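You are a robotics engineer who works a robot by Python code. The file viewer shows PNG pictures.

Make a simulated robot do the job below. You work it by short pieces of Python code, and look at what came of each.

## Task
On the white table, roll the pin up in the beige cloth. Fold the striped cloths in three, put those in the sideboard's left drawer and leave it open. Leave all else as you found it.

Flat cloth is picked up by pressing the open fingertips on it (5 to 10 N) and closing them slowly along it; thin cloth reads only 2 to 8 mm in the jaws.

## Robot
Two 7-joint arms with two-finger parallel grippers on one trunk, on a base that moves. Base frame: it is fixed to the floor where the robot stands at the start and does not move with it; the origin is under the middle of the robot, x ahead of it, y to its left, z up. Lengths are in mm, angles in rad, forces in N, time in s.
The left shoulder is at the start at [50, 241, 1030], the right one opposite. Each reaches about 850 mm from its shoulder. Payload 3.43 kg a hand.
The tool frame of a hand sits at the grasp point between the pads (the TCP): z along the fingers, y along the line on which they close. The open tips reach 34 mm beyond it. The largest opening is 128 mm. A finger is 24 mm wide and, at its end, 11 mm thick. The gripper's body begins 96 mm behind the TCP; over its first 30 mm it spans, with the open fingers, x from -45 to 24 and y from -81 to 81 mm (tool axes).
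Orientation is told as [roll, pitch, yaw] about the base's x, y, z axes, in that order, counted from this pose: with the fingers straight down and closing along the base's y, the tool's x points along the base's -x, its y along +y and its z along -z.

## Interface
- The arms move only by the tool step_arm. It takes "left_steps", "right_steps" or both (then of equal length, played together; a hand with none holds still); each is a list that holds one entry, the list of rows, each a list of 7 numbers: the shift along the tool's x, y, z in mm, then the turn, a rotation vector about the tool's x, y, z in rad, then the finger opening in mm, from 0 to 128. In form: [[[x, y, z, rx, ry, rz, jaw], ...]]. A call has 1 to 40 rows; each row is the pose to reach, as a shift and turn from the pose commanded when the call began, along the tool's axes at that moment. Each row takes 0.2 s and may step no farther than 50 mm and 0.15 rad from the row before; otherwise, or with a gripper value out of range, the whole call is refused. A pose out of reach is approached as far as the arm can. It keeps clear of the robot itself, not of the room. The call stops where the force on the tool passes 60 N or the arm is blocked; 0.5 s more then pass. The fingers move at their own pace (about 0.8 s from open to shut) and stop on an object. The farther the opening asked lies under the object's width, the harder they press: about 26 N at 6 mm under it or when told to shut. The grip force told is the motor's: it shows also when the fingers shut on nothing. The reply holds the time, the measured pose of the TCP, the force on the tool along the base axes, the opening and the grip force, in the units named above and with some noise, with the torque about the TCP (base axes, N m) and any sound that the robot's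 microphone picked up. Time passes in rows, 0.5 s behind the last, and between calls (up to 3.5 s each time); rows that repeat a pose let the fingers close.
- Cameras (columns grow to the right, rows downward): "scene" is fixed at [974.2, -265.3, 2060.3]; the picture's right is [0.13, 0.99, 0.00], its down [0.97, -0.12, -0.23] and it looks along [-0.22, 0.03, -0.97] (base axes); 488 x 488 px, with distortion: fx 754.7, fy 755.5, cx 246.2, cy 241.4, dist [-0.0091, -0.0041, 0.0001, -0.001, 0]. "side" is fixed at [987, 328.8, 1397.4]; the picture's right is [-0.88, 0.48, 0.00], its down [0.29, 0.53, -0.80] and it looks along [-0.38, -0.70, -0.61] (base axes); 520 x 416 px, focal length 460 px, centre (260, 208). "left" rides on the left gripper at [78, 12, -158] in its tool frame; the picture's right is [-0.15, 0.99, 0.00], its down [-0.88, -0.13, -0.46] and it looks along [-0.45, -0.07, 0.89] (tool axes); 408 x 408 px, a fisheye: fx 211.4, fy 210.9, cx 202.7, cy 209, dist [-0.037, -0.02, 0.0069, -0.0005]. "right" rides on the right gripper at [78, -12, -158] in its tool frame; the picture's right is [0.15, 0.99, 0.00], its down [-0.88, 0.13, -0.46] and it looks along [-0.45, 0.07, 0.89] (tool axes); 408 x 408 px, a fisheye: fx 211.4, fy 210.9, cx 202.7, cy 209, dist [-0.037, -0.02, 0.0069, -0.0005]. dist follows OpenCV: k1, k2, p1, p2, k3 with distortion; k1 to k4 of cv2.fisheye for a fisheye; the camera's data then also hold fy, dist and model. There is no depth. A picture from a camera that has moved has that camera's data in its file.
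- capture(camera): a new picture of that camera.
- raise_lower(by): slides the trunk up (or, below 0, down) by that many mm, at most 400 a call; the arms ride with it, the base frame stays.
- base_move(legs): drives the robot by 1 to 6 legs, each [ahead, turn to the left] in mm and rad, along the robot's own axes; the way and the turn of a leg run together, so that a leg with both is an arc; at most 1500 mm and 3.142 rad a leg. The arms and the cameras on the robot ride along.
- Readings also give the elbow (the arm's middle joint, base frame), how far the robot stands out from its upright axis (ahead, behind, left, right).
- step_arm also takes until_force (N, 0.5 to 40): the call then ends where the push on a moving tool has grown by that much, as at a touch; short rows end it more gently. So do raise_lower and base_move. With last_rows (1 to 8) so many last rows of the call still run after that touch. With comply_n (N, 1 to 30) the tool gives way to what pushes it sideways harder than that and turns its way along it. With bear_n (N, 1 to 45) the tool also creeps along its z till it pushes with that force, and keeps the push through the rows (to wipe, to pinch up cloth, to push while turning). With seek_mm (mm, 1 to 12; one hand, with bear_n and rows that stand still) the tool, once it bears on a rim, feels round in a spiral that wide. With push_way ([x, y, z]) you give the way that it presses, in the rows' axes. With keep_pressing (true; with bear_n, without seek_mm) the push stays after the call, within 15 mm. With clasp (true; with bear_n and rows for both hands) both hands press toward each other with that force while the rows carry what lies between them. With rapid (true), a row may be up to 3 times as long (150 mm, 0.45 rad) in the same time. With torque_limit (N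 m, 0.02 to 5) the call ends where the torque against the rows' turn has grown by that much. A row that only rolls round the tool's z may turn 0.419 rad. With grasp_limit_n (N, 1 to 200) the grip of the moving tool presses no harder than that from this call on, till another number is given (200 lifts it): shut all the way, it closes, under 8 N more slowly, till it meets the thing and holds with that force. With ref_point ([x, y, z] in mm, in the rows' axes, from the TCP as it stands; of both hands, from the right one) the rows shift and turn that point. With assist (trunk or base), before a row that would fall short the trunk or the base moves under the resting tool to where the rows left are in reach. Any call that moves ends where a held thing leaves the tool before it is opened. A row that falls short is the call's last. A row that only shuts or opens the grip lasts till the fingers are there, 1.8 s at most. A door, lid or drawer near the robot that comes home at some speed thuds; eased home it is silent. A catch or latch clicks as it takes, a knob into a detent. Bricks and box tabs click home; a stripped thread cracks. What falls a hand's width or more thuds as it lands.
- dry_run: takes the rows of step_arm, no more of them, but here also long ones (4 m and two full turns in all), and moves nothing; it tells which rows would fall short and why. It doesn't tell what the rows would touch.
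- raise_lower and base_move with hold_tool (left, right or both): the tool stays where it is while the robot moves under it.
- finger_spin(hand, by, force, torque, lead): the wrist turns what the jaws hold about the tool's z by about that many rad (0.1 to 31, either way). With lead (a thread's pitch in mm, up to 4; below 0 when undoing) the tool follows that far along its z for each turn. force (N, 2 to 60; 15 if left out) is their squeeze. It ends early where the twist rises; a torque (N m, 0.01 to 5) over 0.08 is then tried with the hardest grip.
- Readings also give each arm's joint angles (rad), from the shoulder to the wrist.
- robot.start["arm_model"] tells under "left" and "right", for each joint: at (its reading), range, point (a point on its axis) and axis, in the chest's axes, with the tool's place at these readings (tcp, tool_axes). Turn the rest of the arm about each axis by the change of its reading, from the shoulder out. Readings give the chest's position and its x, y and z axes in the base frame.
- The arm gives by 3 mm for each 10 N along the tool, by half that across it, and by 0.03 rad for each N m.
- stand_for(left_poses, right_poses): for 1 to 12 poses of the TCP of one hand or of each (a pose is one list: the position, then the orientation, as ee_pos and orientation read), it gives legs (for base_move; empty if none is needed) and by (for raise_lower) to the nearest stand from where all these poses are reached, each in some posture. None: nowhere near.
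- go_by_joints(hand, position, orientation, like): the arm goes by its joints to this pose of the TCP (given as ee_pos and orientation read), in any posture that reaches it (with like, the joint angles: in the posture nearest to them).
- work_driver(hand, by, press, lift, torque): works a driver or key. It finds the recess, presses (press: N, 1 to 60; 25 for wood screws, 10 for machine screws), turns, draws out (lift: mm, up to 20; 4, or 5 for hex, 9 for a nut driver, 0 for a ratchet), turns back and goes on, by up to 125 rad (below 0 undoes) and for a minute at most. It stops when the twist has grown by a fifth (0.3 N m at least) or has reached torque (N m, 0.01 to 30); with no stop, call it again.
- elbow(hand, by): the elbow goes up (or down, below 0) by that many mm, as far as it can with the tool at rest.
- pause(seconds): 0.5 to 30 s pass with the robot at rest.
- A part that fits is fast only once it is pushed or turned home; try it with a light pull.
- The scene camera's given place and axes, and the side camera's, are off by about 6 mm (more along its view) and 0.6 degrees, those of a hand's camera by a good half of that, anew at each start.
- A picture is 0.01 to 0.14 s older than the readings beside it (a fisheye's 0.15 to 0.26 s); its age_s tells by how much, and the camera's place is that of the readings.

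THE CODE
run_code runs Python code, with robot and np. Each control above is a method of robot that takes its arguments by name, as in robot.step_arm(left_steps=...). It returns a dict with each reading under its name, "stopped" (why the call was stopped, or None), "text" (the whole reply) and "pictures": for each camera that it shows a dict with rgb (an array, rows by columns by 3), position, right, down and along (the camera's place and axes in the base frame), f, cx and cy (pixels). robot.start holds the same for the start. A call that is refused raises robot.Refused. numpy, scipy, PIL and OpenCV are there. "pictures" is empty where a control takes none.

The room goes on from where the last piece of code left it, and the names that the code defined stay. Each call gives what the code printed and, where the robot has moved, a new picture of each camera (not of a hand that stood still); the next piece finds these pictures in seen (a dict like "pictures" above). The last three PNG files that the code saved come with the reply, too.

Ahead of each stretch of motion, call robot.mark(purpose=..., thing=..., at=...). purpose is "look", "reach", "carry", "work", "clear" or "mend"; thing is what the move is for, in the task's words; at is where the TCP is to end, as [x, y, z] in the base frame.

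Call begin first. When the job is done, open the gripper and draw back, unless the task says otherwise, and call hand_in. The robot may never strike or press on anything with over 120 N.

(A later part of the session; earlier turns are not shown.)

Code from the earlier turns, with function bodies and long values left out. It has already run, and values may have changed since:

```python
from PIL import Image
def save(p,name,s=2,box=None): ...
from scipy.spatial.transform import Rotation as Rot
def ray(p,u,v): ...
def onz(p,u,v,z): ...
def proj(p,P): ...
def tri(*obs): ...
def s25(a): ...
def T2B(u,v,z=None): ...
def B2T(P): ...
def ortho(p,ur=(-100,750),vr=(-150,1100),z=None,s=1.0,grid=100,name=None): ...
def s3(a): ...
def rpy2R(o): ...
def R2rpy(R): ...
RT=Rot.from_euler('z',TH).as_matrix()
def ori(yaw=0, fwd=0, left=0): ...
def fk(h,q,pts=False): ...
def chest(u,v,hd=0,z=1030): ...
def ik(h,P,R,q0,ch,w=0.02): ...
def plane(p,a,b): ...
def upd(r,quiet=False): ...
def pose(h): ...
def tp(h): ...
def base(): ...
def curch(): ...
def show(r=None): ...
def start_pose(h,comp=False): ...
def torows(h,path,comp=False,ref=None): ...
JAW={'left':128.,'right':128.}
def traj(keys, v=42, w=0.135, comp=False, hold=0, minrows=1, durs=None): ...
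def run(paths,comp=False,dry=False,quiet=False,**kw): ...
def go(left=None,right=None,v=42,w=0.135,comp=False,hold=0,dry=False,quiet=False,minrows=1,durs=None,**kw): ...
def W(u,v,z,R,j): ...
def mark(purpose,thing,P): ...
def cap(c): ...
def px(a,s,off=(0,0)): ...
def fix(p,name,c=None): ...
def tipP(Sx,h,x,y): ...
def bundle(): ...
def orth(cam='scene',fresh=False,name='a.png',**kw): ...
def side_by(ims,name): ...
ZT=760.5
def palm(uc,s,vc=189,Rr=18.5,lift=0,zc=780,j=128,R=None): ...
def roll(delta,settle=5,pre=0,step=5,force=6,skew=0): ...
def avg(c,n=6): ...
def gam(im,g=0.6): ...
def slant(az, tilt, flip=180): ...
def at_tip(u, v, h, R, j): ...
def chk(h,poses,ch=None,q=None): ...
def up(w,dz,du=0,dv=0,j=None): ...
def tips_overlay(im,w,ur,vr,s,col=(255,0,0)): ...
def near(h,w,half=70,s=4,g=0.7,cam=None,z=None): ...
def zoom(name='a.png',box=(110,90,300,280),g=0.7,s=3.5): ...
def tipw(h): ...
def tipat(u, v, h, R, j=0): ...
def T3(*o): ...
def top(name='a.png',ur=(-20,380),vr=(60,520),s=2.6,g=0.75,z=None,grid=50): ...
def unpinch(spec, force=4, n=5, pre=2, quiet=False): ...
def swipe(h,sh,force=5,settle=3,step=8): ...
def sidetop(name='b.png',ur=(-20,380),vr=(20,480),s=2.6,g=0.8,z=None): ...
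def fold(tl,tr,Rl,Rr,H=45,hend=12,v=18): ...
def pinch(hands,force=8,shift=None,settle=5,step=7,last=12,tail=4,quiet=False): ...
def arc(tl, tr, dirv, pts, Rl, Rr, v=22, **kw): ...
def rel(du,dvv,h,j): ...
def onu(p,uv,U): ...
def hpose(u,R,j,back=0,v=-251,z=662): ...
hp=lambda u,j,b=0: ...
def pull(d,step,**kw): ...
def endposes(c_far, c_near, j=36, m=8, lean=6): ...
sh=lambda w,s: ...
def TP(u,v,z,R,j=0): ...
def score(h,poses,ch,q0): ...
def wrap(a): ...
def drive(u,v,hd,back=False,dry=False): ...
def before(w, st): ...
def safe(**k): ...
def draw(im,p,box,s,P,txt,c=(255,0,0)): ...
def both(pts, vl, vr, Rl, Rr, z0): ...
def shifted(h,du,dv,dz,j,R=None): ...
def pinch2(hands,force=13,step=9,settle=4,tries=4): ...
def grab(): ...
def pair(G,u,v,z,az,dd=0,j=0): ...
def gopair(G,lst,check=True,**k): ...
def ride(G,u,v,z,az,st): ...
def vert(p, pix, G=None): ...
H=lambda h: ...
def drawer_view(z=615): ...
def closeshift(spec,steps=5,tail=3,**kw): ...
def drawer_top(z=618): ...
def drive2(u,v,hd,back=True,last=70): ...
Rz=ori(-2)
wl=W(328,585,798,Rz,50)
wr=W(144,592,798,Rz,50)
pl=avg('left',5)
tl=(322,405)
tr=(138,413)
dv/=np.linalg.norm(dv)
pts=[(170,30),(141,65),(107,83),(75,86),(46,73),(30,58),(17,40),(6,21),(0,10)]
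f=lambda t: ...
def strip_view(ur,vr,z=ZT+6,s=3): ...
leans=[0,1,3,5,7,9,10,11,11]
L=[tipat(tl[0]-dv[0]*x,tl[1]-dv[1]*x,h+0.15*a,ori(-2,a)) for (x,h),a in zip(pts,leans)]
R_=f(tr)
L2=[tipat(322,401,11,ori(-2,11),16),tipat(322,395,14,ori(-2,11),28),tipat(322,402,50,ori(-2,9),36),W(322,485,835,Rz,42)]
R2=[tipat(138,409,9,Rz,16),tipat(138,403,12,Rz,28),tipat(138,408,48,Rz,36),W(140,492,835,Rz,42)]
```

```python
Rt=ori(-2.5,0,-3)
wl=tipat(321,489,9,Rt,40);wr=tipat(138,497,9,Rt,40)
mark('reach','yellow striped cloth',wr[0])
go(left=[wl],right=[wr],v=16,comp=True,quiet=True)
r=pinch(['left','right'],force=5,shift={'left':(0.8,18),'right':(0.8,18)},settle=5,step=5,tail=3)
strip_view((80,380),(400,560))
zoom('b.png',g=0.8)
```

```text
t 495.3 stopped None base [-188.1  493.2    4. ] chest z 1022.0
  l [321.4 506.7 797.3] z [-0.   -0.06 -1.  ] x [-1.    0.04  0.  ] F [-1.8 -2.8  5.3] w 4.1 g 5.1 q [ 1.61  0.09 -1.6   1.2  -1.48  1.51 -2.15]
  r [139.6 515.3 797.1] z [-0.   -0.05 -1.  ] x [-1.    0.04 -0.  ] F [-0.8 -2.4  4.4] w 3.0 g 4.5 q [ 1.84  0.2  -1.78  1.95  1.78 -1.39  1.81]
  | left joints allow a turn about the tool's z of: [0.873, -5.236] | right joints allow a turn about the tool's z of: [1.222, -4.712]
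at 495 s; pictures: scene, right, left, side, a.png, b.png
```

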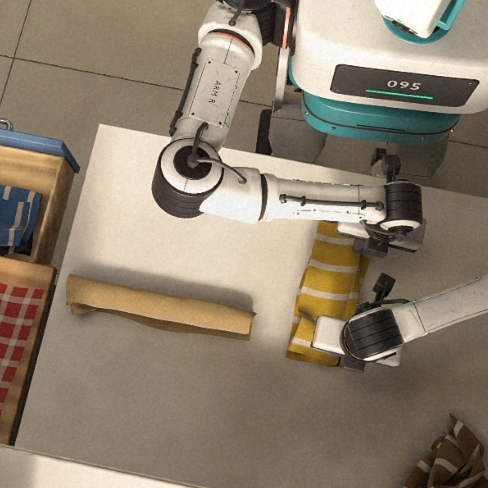

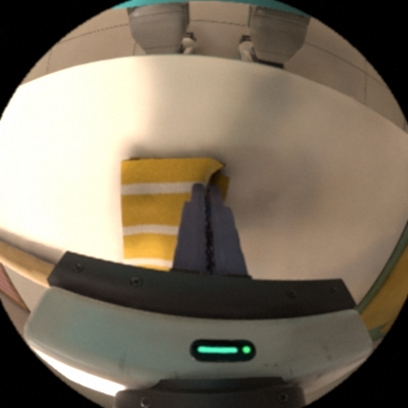

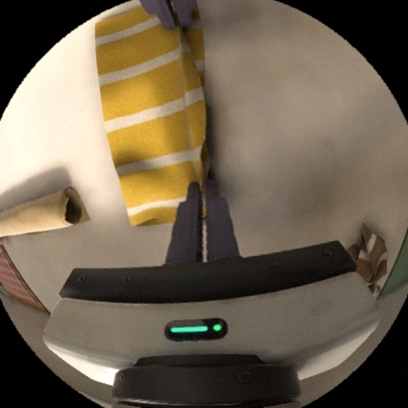

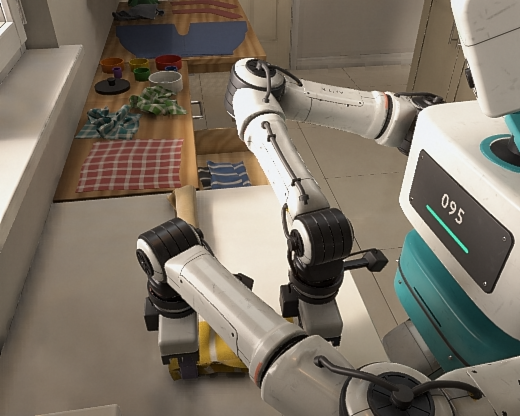

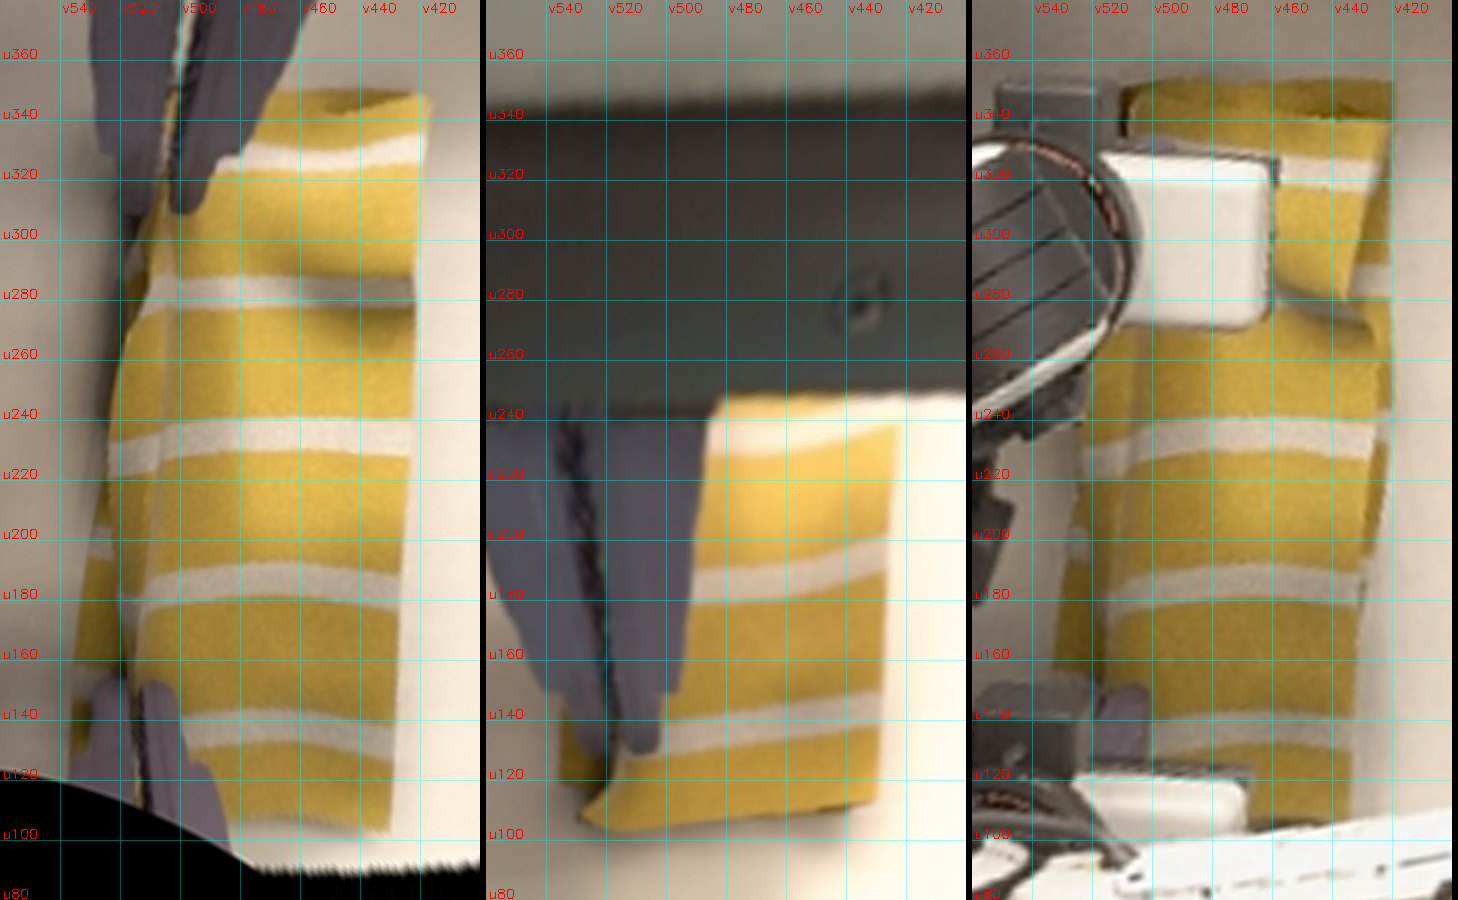

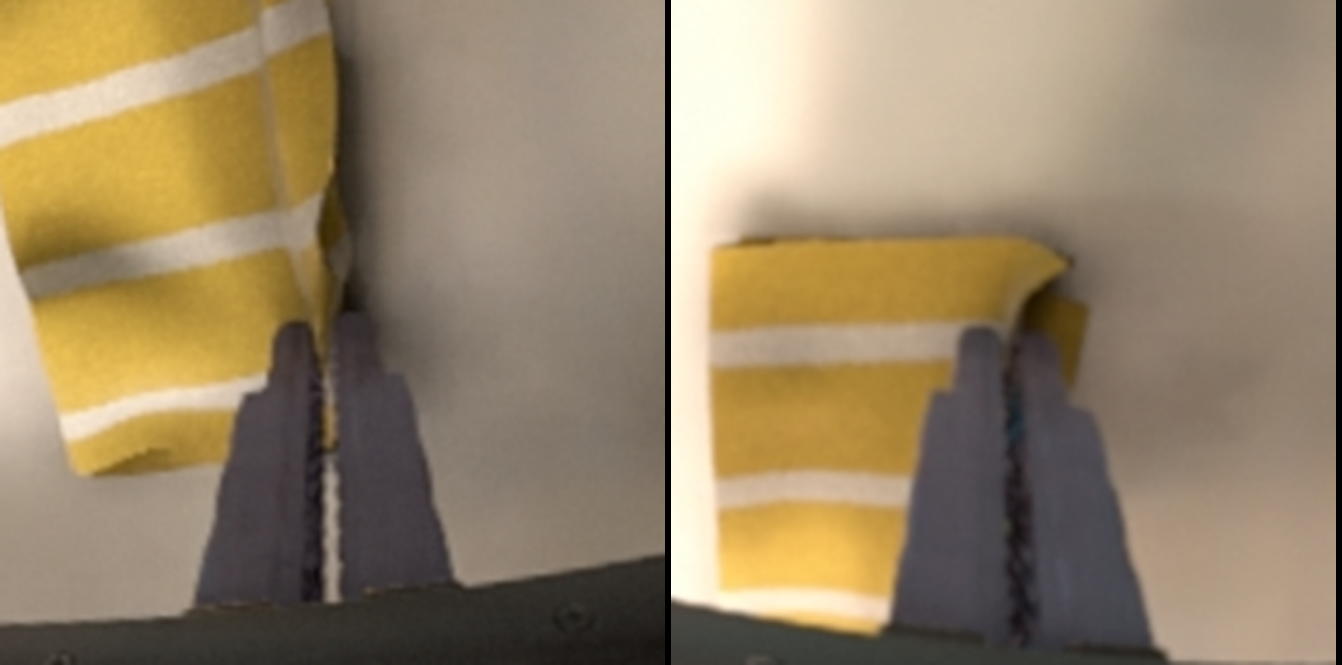

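```python
show()
```

```text
t 495.3 stopped None base [-188.1  493.2    4. ] chest z 1022.0
  l [321.4 506.7 797.3] z [-0.   -0.06 -1.  ] x [-1.    0.04  0.  ] F [-1.8 -2.8  5.3] w 4.1 g 5.1 q [ 1.61  0.09 -1.6   1.2  -1.48  1.51 -2.15]
  r [139.6 515.3 797.1] z [-0.   -0.05 -1.  ] x [-1.    0.04 -0.  ] F [-0.8 -2.4  4.4] w 3.0 g 4.5 q [ 1.84  0.2  -1.78  1.95  1.78 -1.39  1.81]
at 495 s; pictures: none, as the robot has not moved
```

```python
strip_view((70,390),(390,570),s=2.6)
zoom('b.png',box=(110,90,300,280),g=0.7,s=3.5)
ps=avg('side',5); Image.fromarray(gam(ps['rgb'],0.8)).resize((1040,832),Image.LANCZOS).save('c.png')
```

```text
at 495 s; pictures: a.png, b.png, c.png
```

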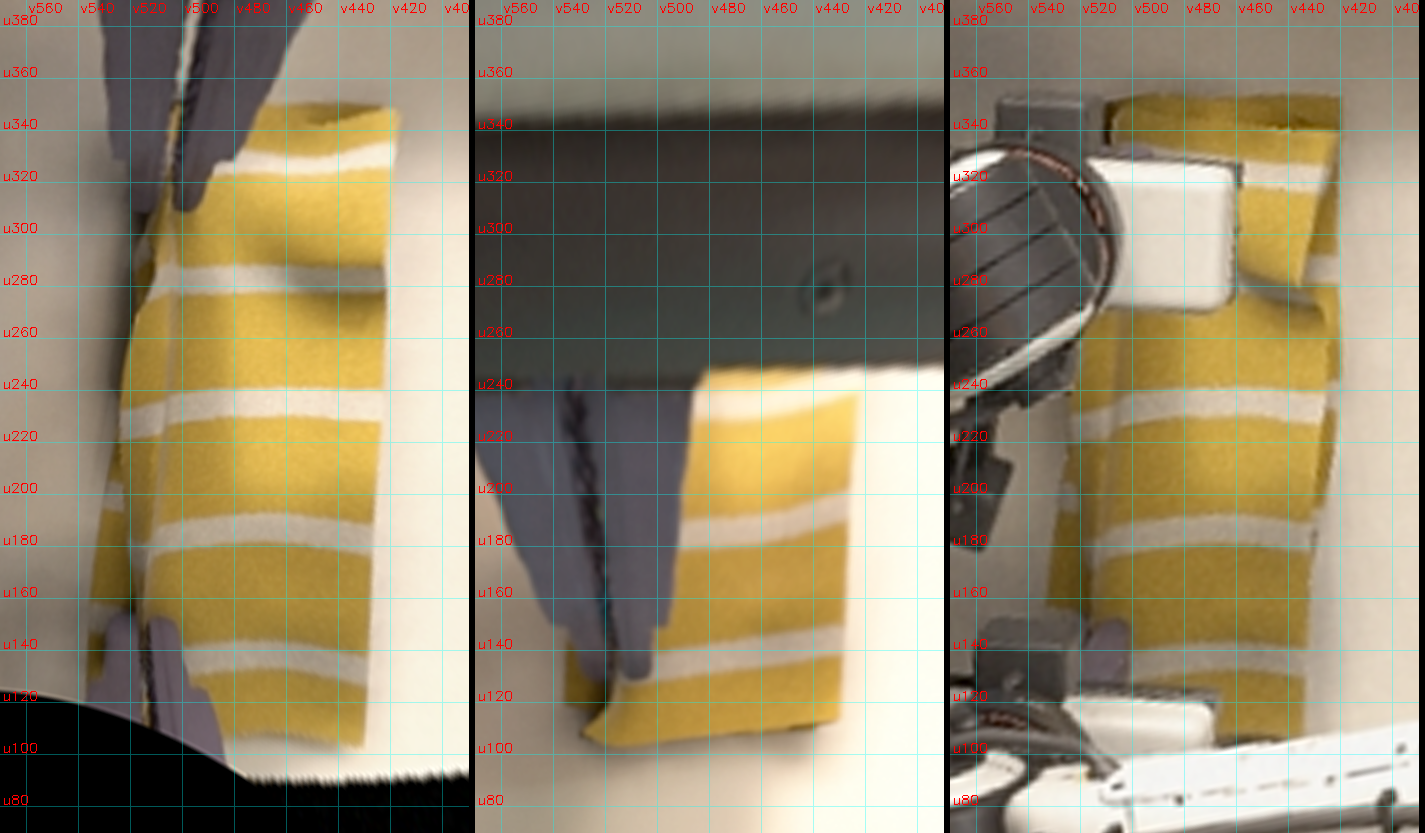

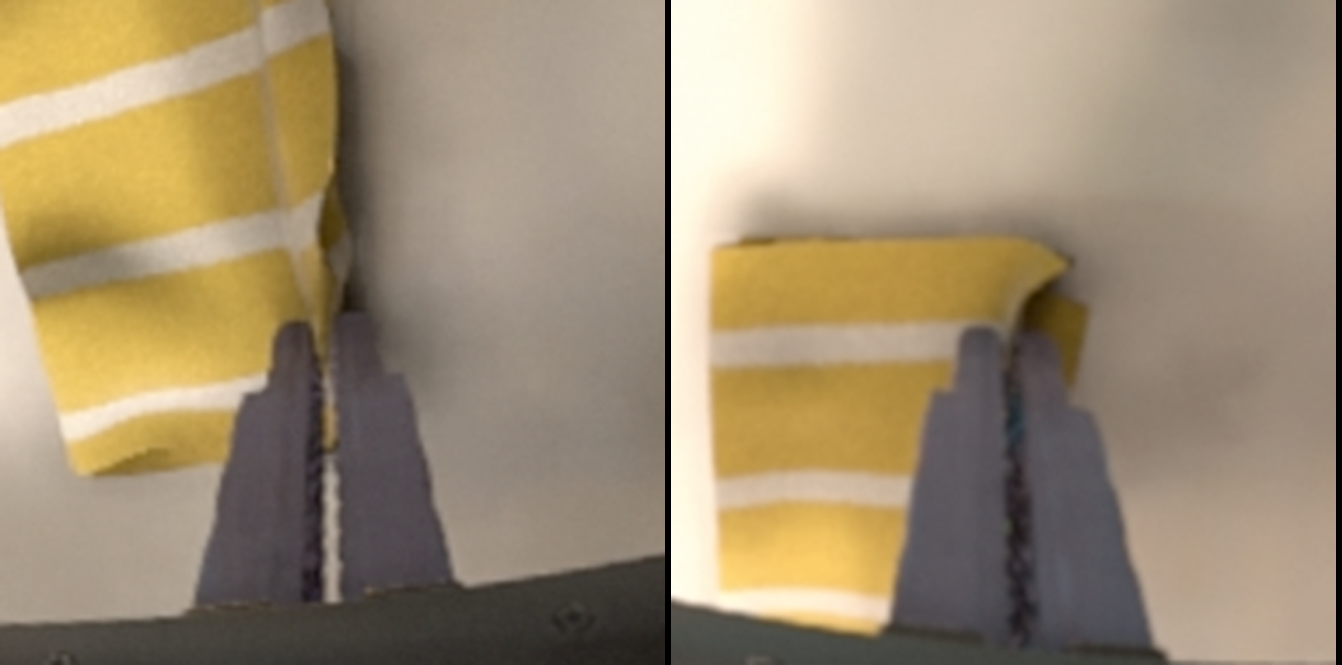

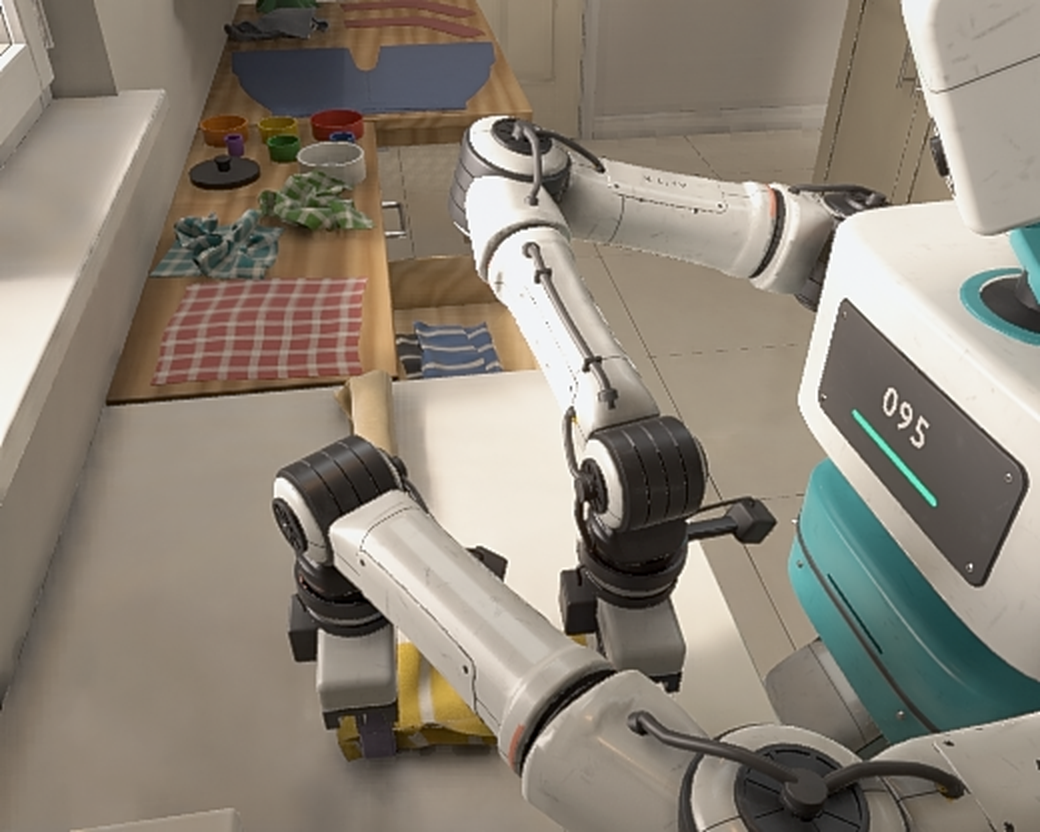

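```python
wl=shifted('left',0,-2,18,0);wr=shifted('right',0,-2,18,0)
mark('carry','yellow striped cloth',wr[0])
go(left=[wl],right=[wr],v=8)
strip_view((70,390),(390,570),s=2.6)
zoom('b.png',box=(110,90,300,280),g=0.7,s=3.5)
ps=avg('side',5); Image.fromarray(gam(ps['rgb'],0.8)).crop((130,280,330,400)).resize((1000,600),Image.LANCZOS).save('c.png')
```

```text
t 496.4 stopped None base [-188.1  493.2    4. ] chest z 1022.0
  l [321.4 505.6 812.2] z [-0.   -0.06 -1.  ] x [-1.    0.04  0.  ] F [-1.7  0.8 -3.1] w 3.3 g 3.5 q [ 1.64  0.08 -1.59  1.19 -1.47  1.54 -2.14]
  r [139.1 513.4 812.9] z [-0.   -0.05 -1.  ] x [-1.    0.04 -0.  ] F [-0.  -0.5 -2.4] w 3.0 g 4.7 q [ 1.86  0.22 -1.75  1.96  1.81 -1.41  1.8 ]
  | left joints allow a turn about the tool's z of: [0.873, -5.236] | right joints allow a turn about the tool's z of: [1.92, -4.712]
at 496 s; pictures: scene, right, left, side, a.png, b.png, c.png
```

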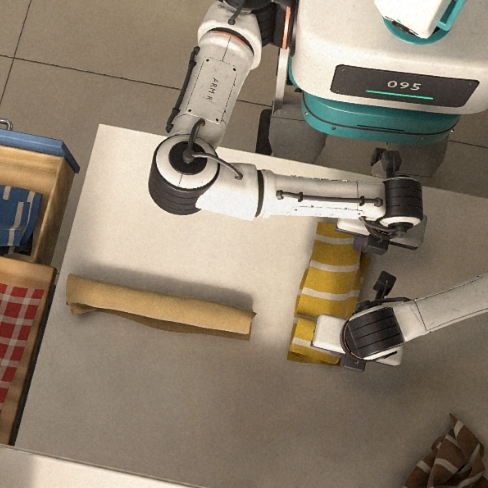

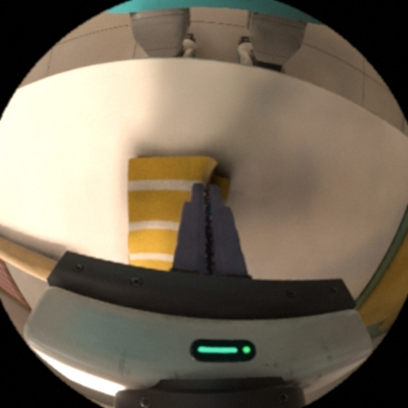

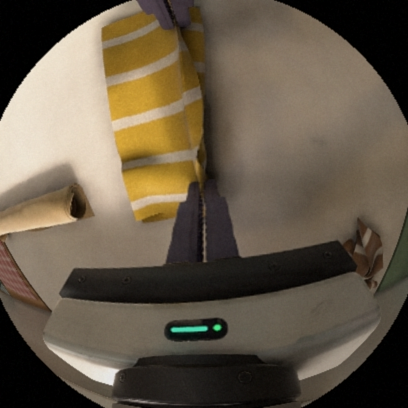

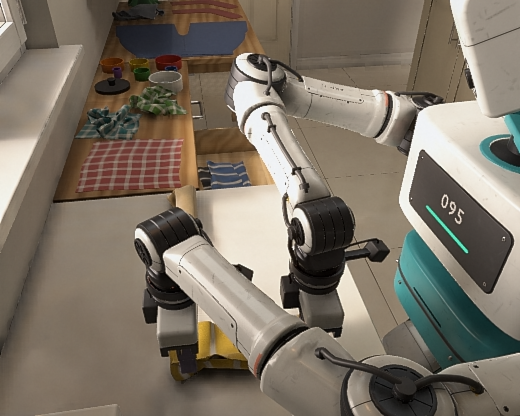

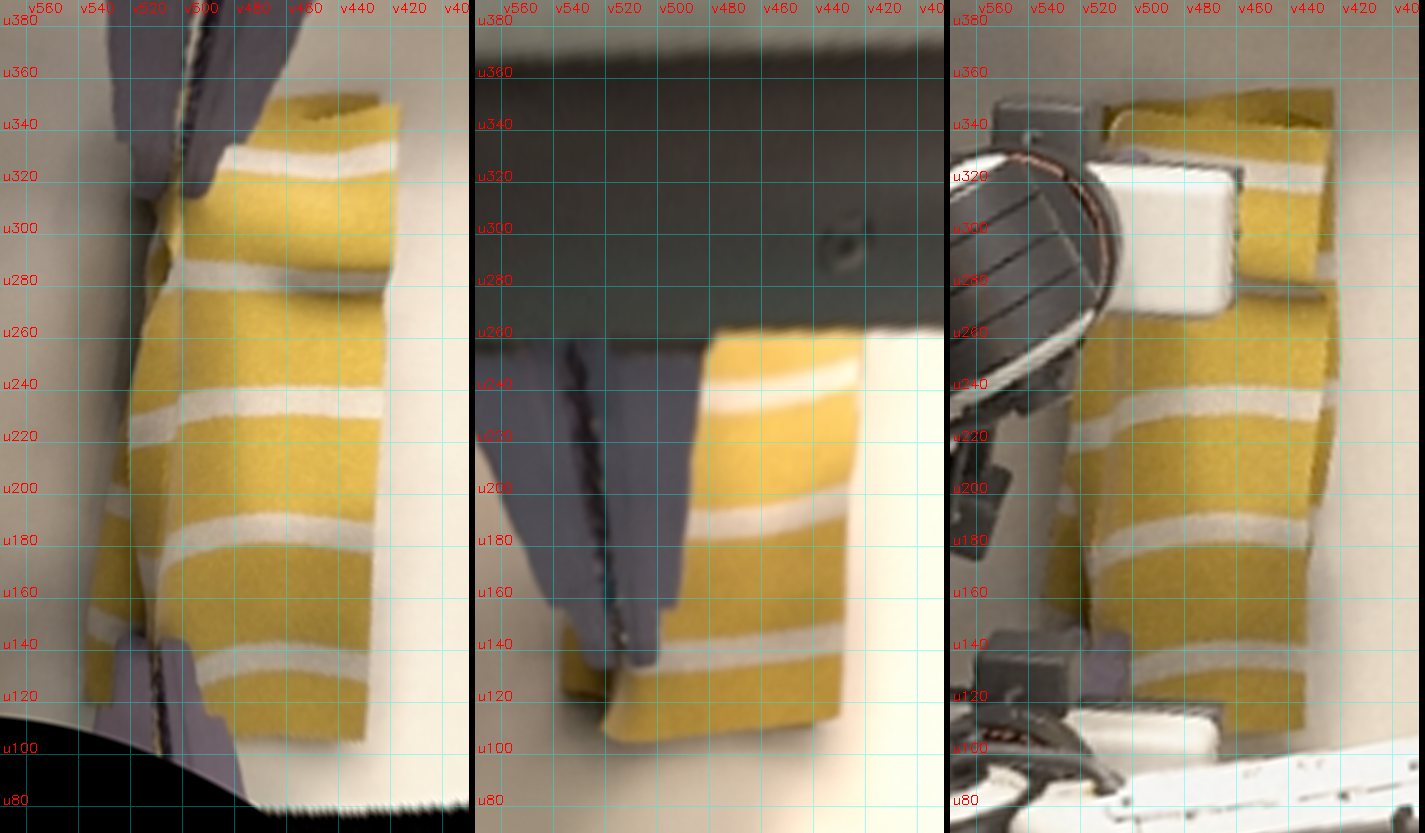

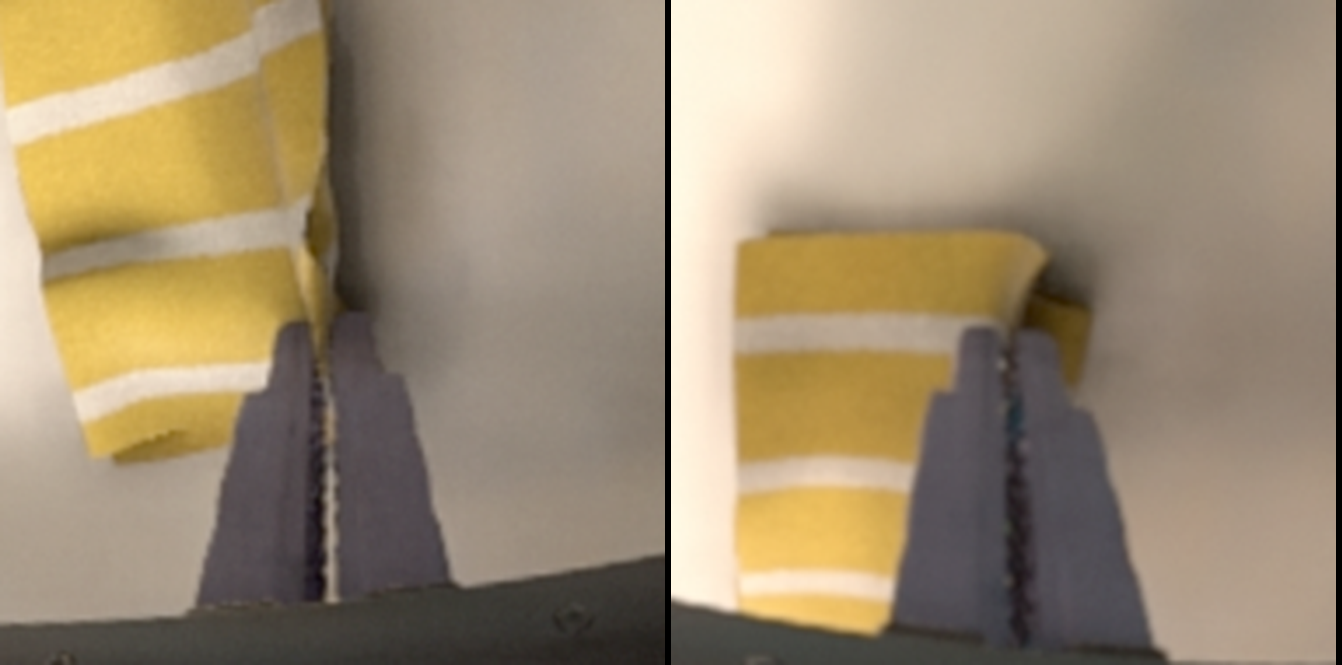

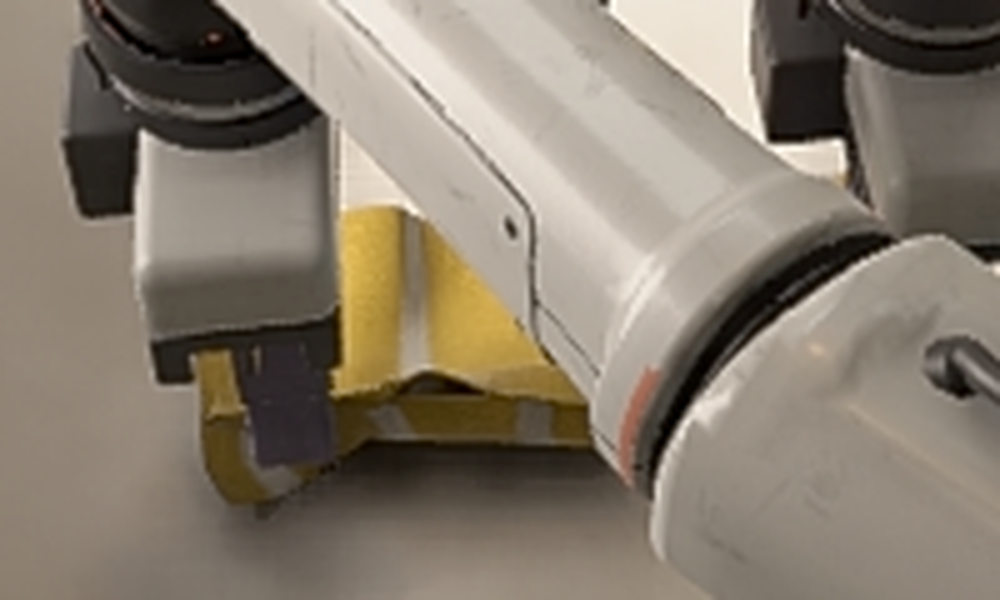

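```python
def edgepose(u,vo,w,h,yaw=-2.5,dh=3.0,j=None):
    # outer finger's lowest point at (u,vo), h above the table; inner finger dh higher
    th=np.degrees(np.arcsin(dh/(w+11)));R=ori(yaw,0,-th)
    y=R[:,1]
    if (RT.T@y)[1]<0: y=-y
    tip=T2B(u,vo,ZT+h)-y*(w/2+5.5)
    return (tip-34*R[:,2],R,w if j is None else j)
w1=edgepose(141,545.5,30,7)
print(B2T(w1[0]),RT.T@w1[1][:,2])
mark('mend','yellow striped cloth',w1[0])
go(right=[shifted('right',0,0,-5,0),shifted('right',1,6,-7,18),w1],v=7)
strip_view((70,250),(430,580),s=3)
zoom('b.png',box=(110,90,300,280),g=0.7,s=3.5)
```

```text
[140.11 527.56 802.91] [-0.   -0.07 -1.  ]
t 497.7 stopped None base [-188.1  493.2    4. ] chest z 1022.0
  l [321.7 505.7 811.9] z [-0.   -0.06 -1.  ] x [-1.    0.04  0.  ] F [-0.9  0.8 -3.1] w 3.3 g 3.7 q [ 1.64  0.08 -1.59  1.19 -1.47  1.53 -2.14]
  r [140.2 527.6 802.3] z [ 0.   -0.07 -1.  ] x [-1.    0.05 -0.  ] F [0.  0.2 0. ] w 30.0 g 0.1 q [ 1.84  0.15 -1.77  1.9   1.79 -1.41  1.81]
  | right joints allow a turn about the tool's z of: [1.222, -4.712]
at 498 s; pictures: scene, right, side, a.png, b.png
```

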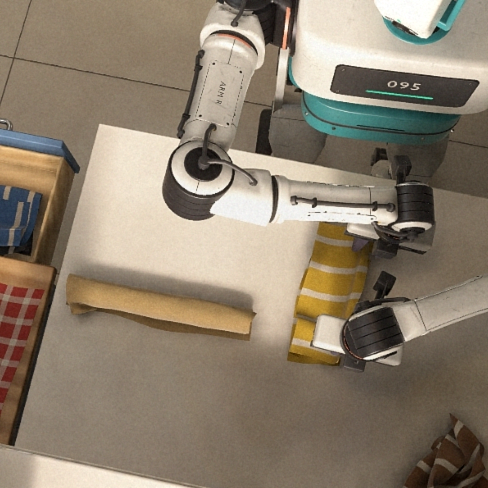

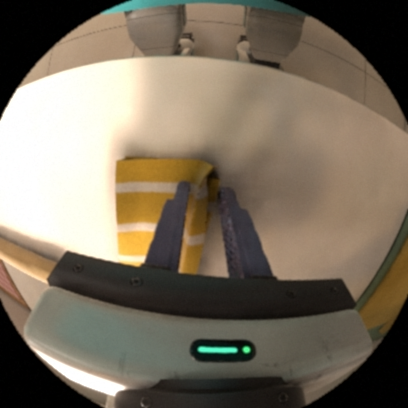

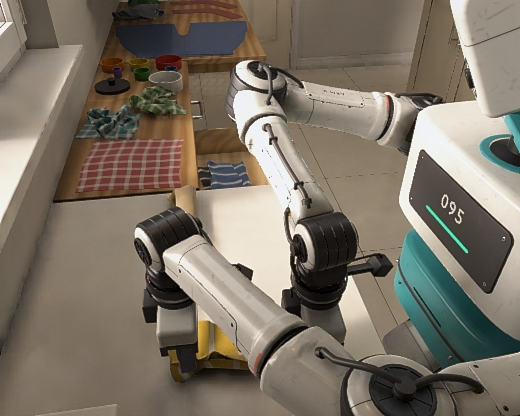

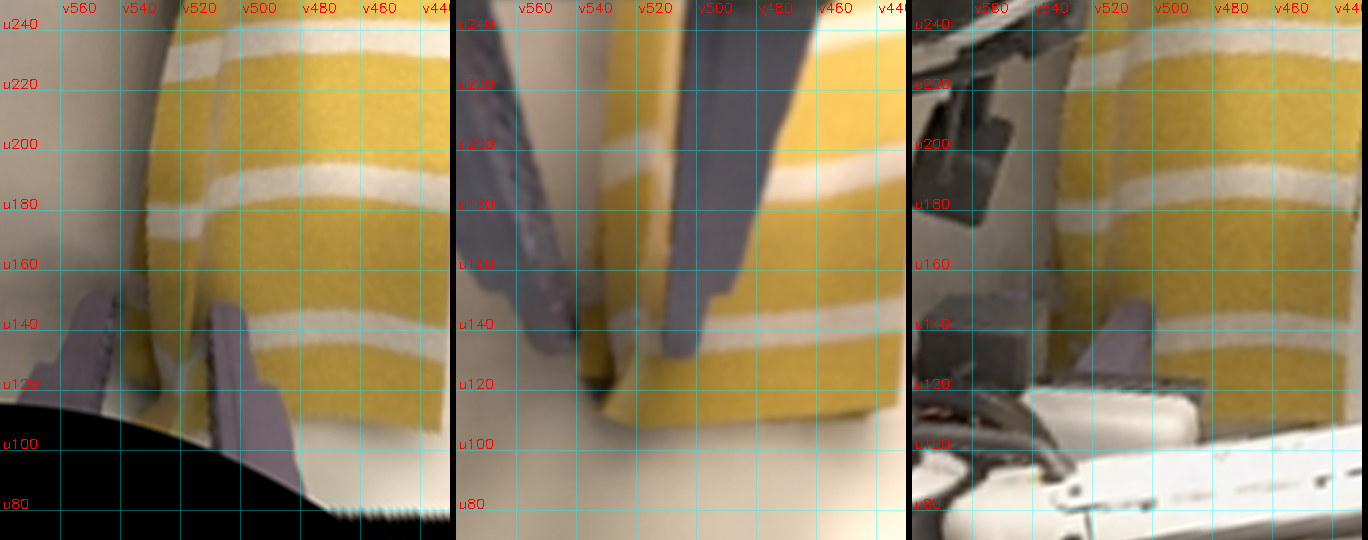

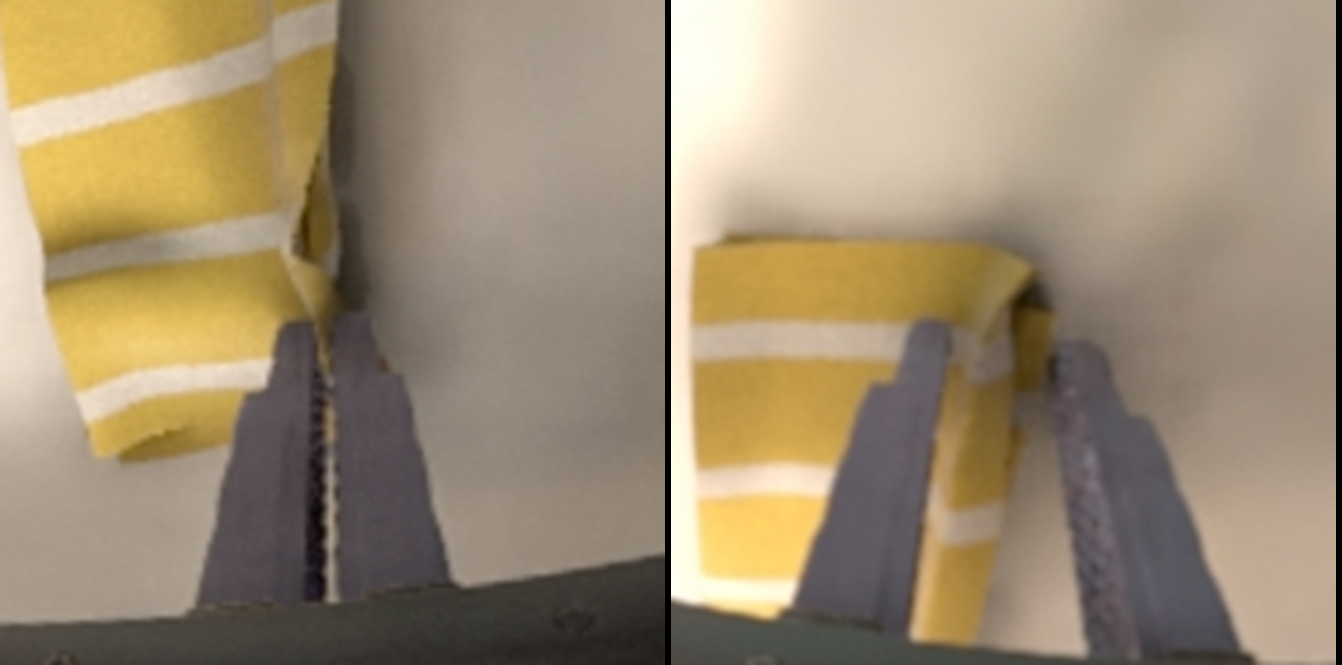

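```python
def edgepinch(spec,force=8,settle=5,ws=None,move=4):
    # spec: hand -> (u,vo,w0,h_now,yaw)
    args={}
    for h,(u,vo,w0,h0,yaw) in spec.items():
        P,R=pose(h);rows=[]
        def row(w,j):
            p=edgepose(u,vo-move*(1-w/w0),w,h0,yaw)
            return [*map(float,R.T@(p[0]-P)),*map(float,Rot.from_matrix(R.T@p[1]).as_rotvec()),float(j)]
        rows+= [row(w0,w0)]*settle
        js=list(np.linspace(w0,12,5)[1:])+[0.]*4;prev=w0
        for j in js:
            rows.append(row(max(0.4*j+0.6*prev,6.),j));prev=j
        args[h+'_steps']=[rows];JAW[h]=0.
    return upd(robot.step_arm(**args,bear_n=force))
mark('mend','yellow striped cloth',edgepose(141,546,6,0)[0])
r=edgepinch({'right':(141,549.5,34,6.5,-2.5)})
strip_view((70,250),(430,580),s=3)
zoom('b.png',box=(110,90,300,280),g=0.7,s=3.5)
```

```text
t 500.5 stopped None base [-188.1  493.2    4. ] chest z 1022.0
  l [321.2 505.6 811.9] z [-0.   -0.06 -1.  ] x [-1.    0.04  0.  ] F [-1.4  0.6 -2.7] w 3.3 g 3.1 q [ 1.64  0.08 -1.59  1.19 -1.47  1.53 -2.14]
  r [141.  542.9 796.1] z [-0.   -0.18 -0.98] x [-1.    0.04 -0.  ] F [-0.3 -3.3  7.9] w 3.0 g 7.9 q [ 1.83  0.02 -1.78  1.76  1.83 -1.5   1.79]
  | right joints allow a turn about the tool's z of: [1.222, -4.712]
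at 501 s; pictures: scene, right, side, a.png, b.png
```

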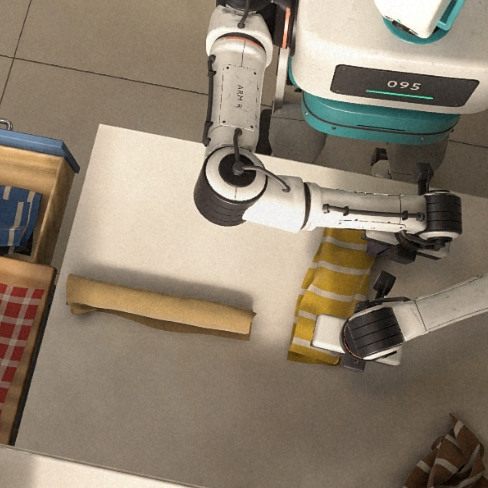

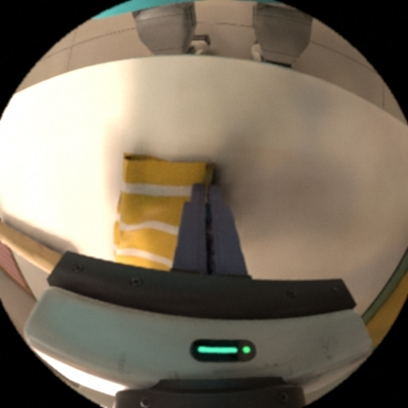

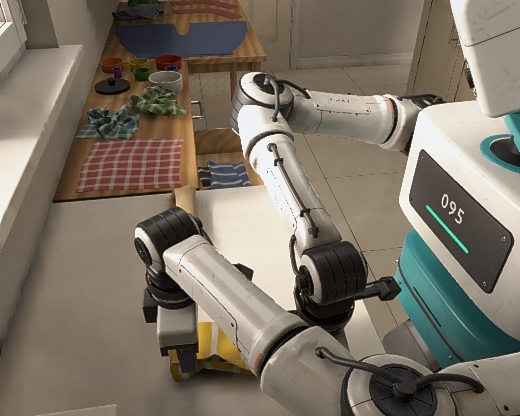

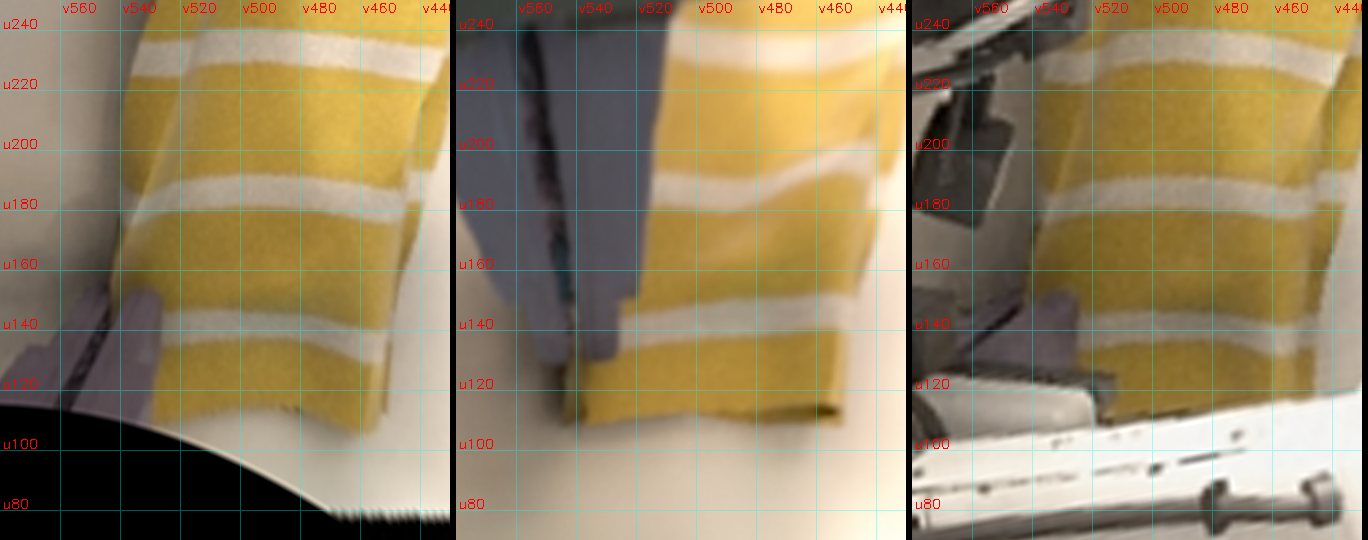

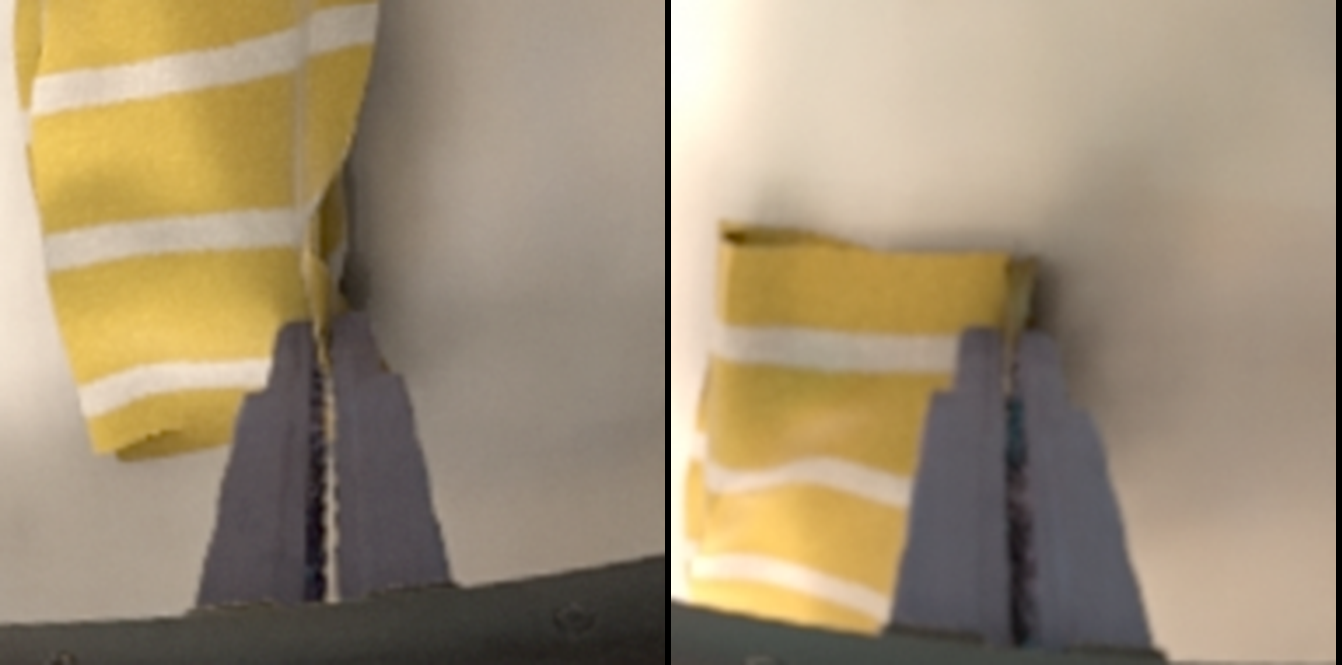

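```python
tl=B2T(pose('left')[0]+34*pose('left')[1][:,2]);tr=B2T(pose('right')[0]+34*pose('right')[1][:,2]);print(tl,tr)
d=tl[:2]-tr[:2];az=np.degrees(np.arctan2(d[1],d[0]));print(az,np.linalg.norm(d))
L=[];R_=[]
for dv,h,f in[(-6,35,.3),(-22,70,.6),(-40,105,.9),(-46,135,1)]:
    y=-2.5+(az+2.5)*f
    L.append(tipat(tl[0],tl[1]+dv,max(h,22),ori(y,0,-3*(1-f))));R_.append(tipat(tr[0],tr[1]+dv,h,ori(y,0,-10*(1-f))))
if safe(left=L,right=R_,v=22):
    mark('carry','yellow striped cloth',R_[-1][0]);go(left=L,right=R_,v=22)
    zoom('b.png',box=(90,0,320,280),g=0.7,s=2.8)
    ps=avg('side',5); Image.fromarray(gam(ps['rgb'],0.8)).crop((130,230,380,416)).resize((1000,744),Image.LANCZOS).save('c.png')
```

```text
[321.16 503.68 777.95] [140.81 536.85 762.65]
-10.423521661098095 183.3766097638556
t 502.6 stopped None base [-188.1  493.2    4. ] chest z 1023.0
  l [321.5 457.6 929.6] z [-0.  0. -1.] x [-0.98  0.18  0.  ] F [ 0.1  1.5 -1.8] w 3.3 g 3.2 q [ 1.84 -0.17 -1.5   0.84 -1.38  1.76 -2.35]
  r [140.1 491.1 926.4] z [ 0.  0. -1.] x [-0.98  0.18  0.  ] F [ 0.2  0.8 -1.4] w 3.0 g 7.9 q [ 2.02  0.35 -1.55  1.95  2.02 -1.57  1.85]
  | left joints allow a turn about the tool's z of: [0.524, -5.411] | right joints allow a turn about the tool's z of: [1.745, -4.887]
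at 503 s; pictures: scene, right, left, side, b.png, c.png
```

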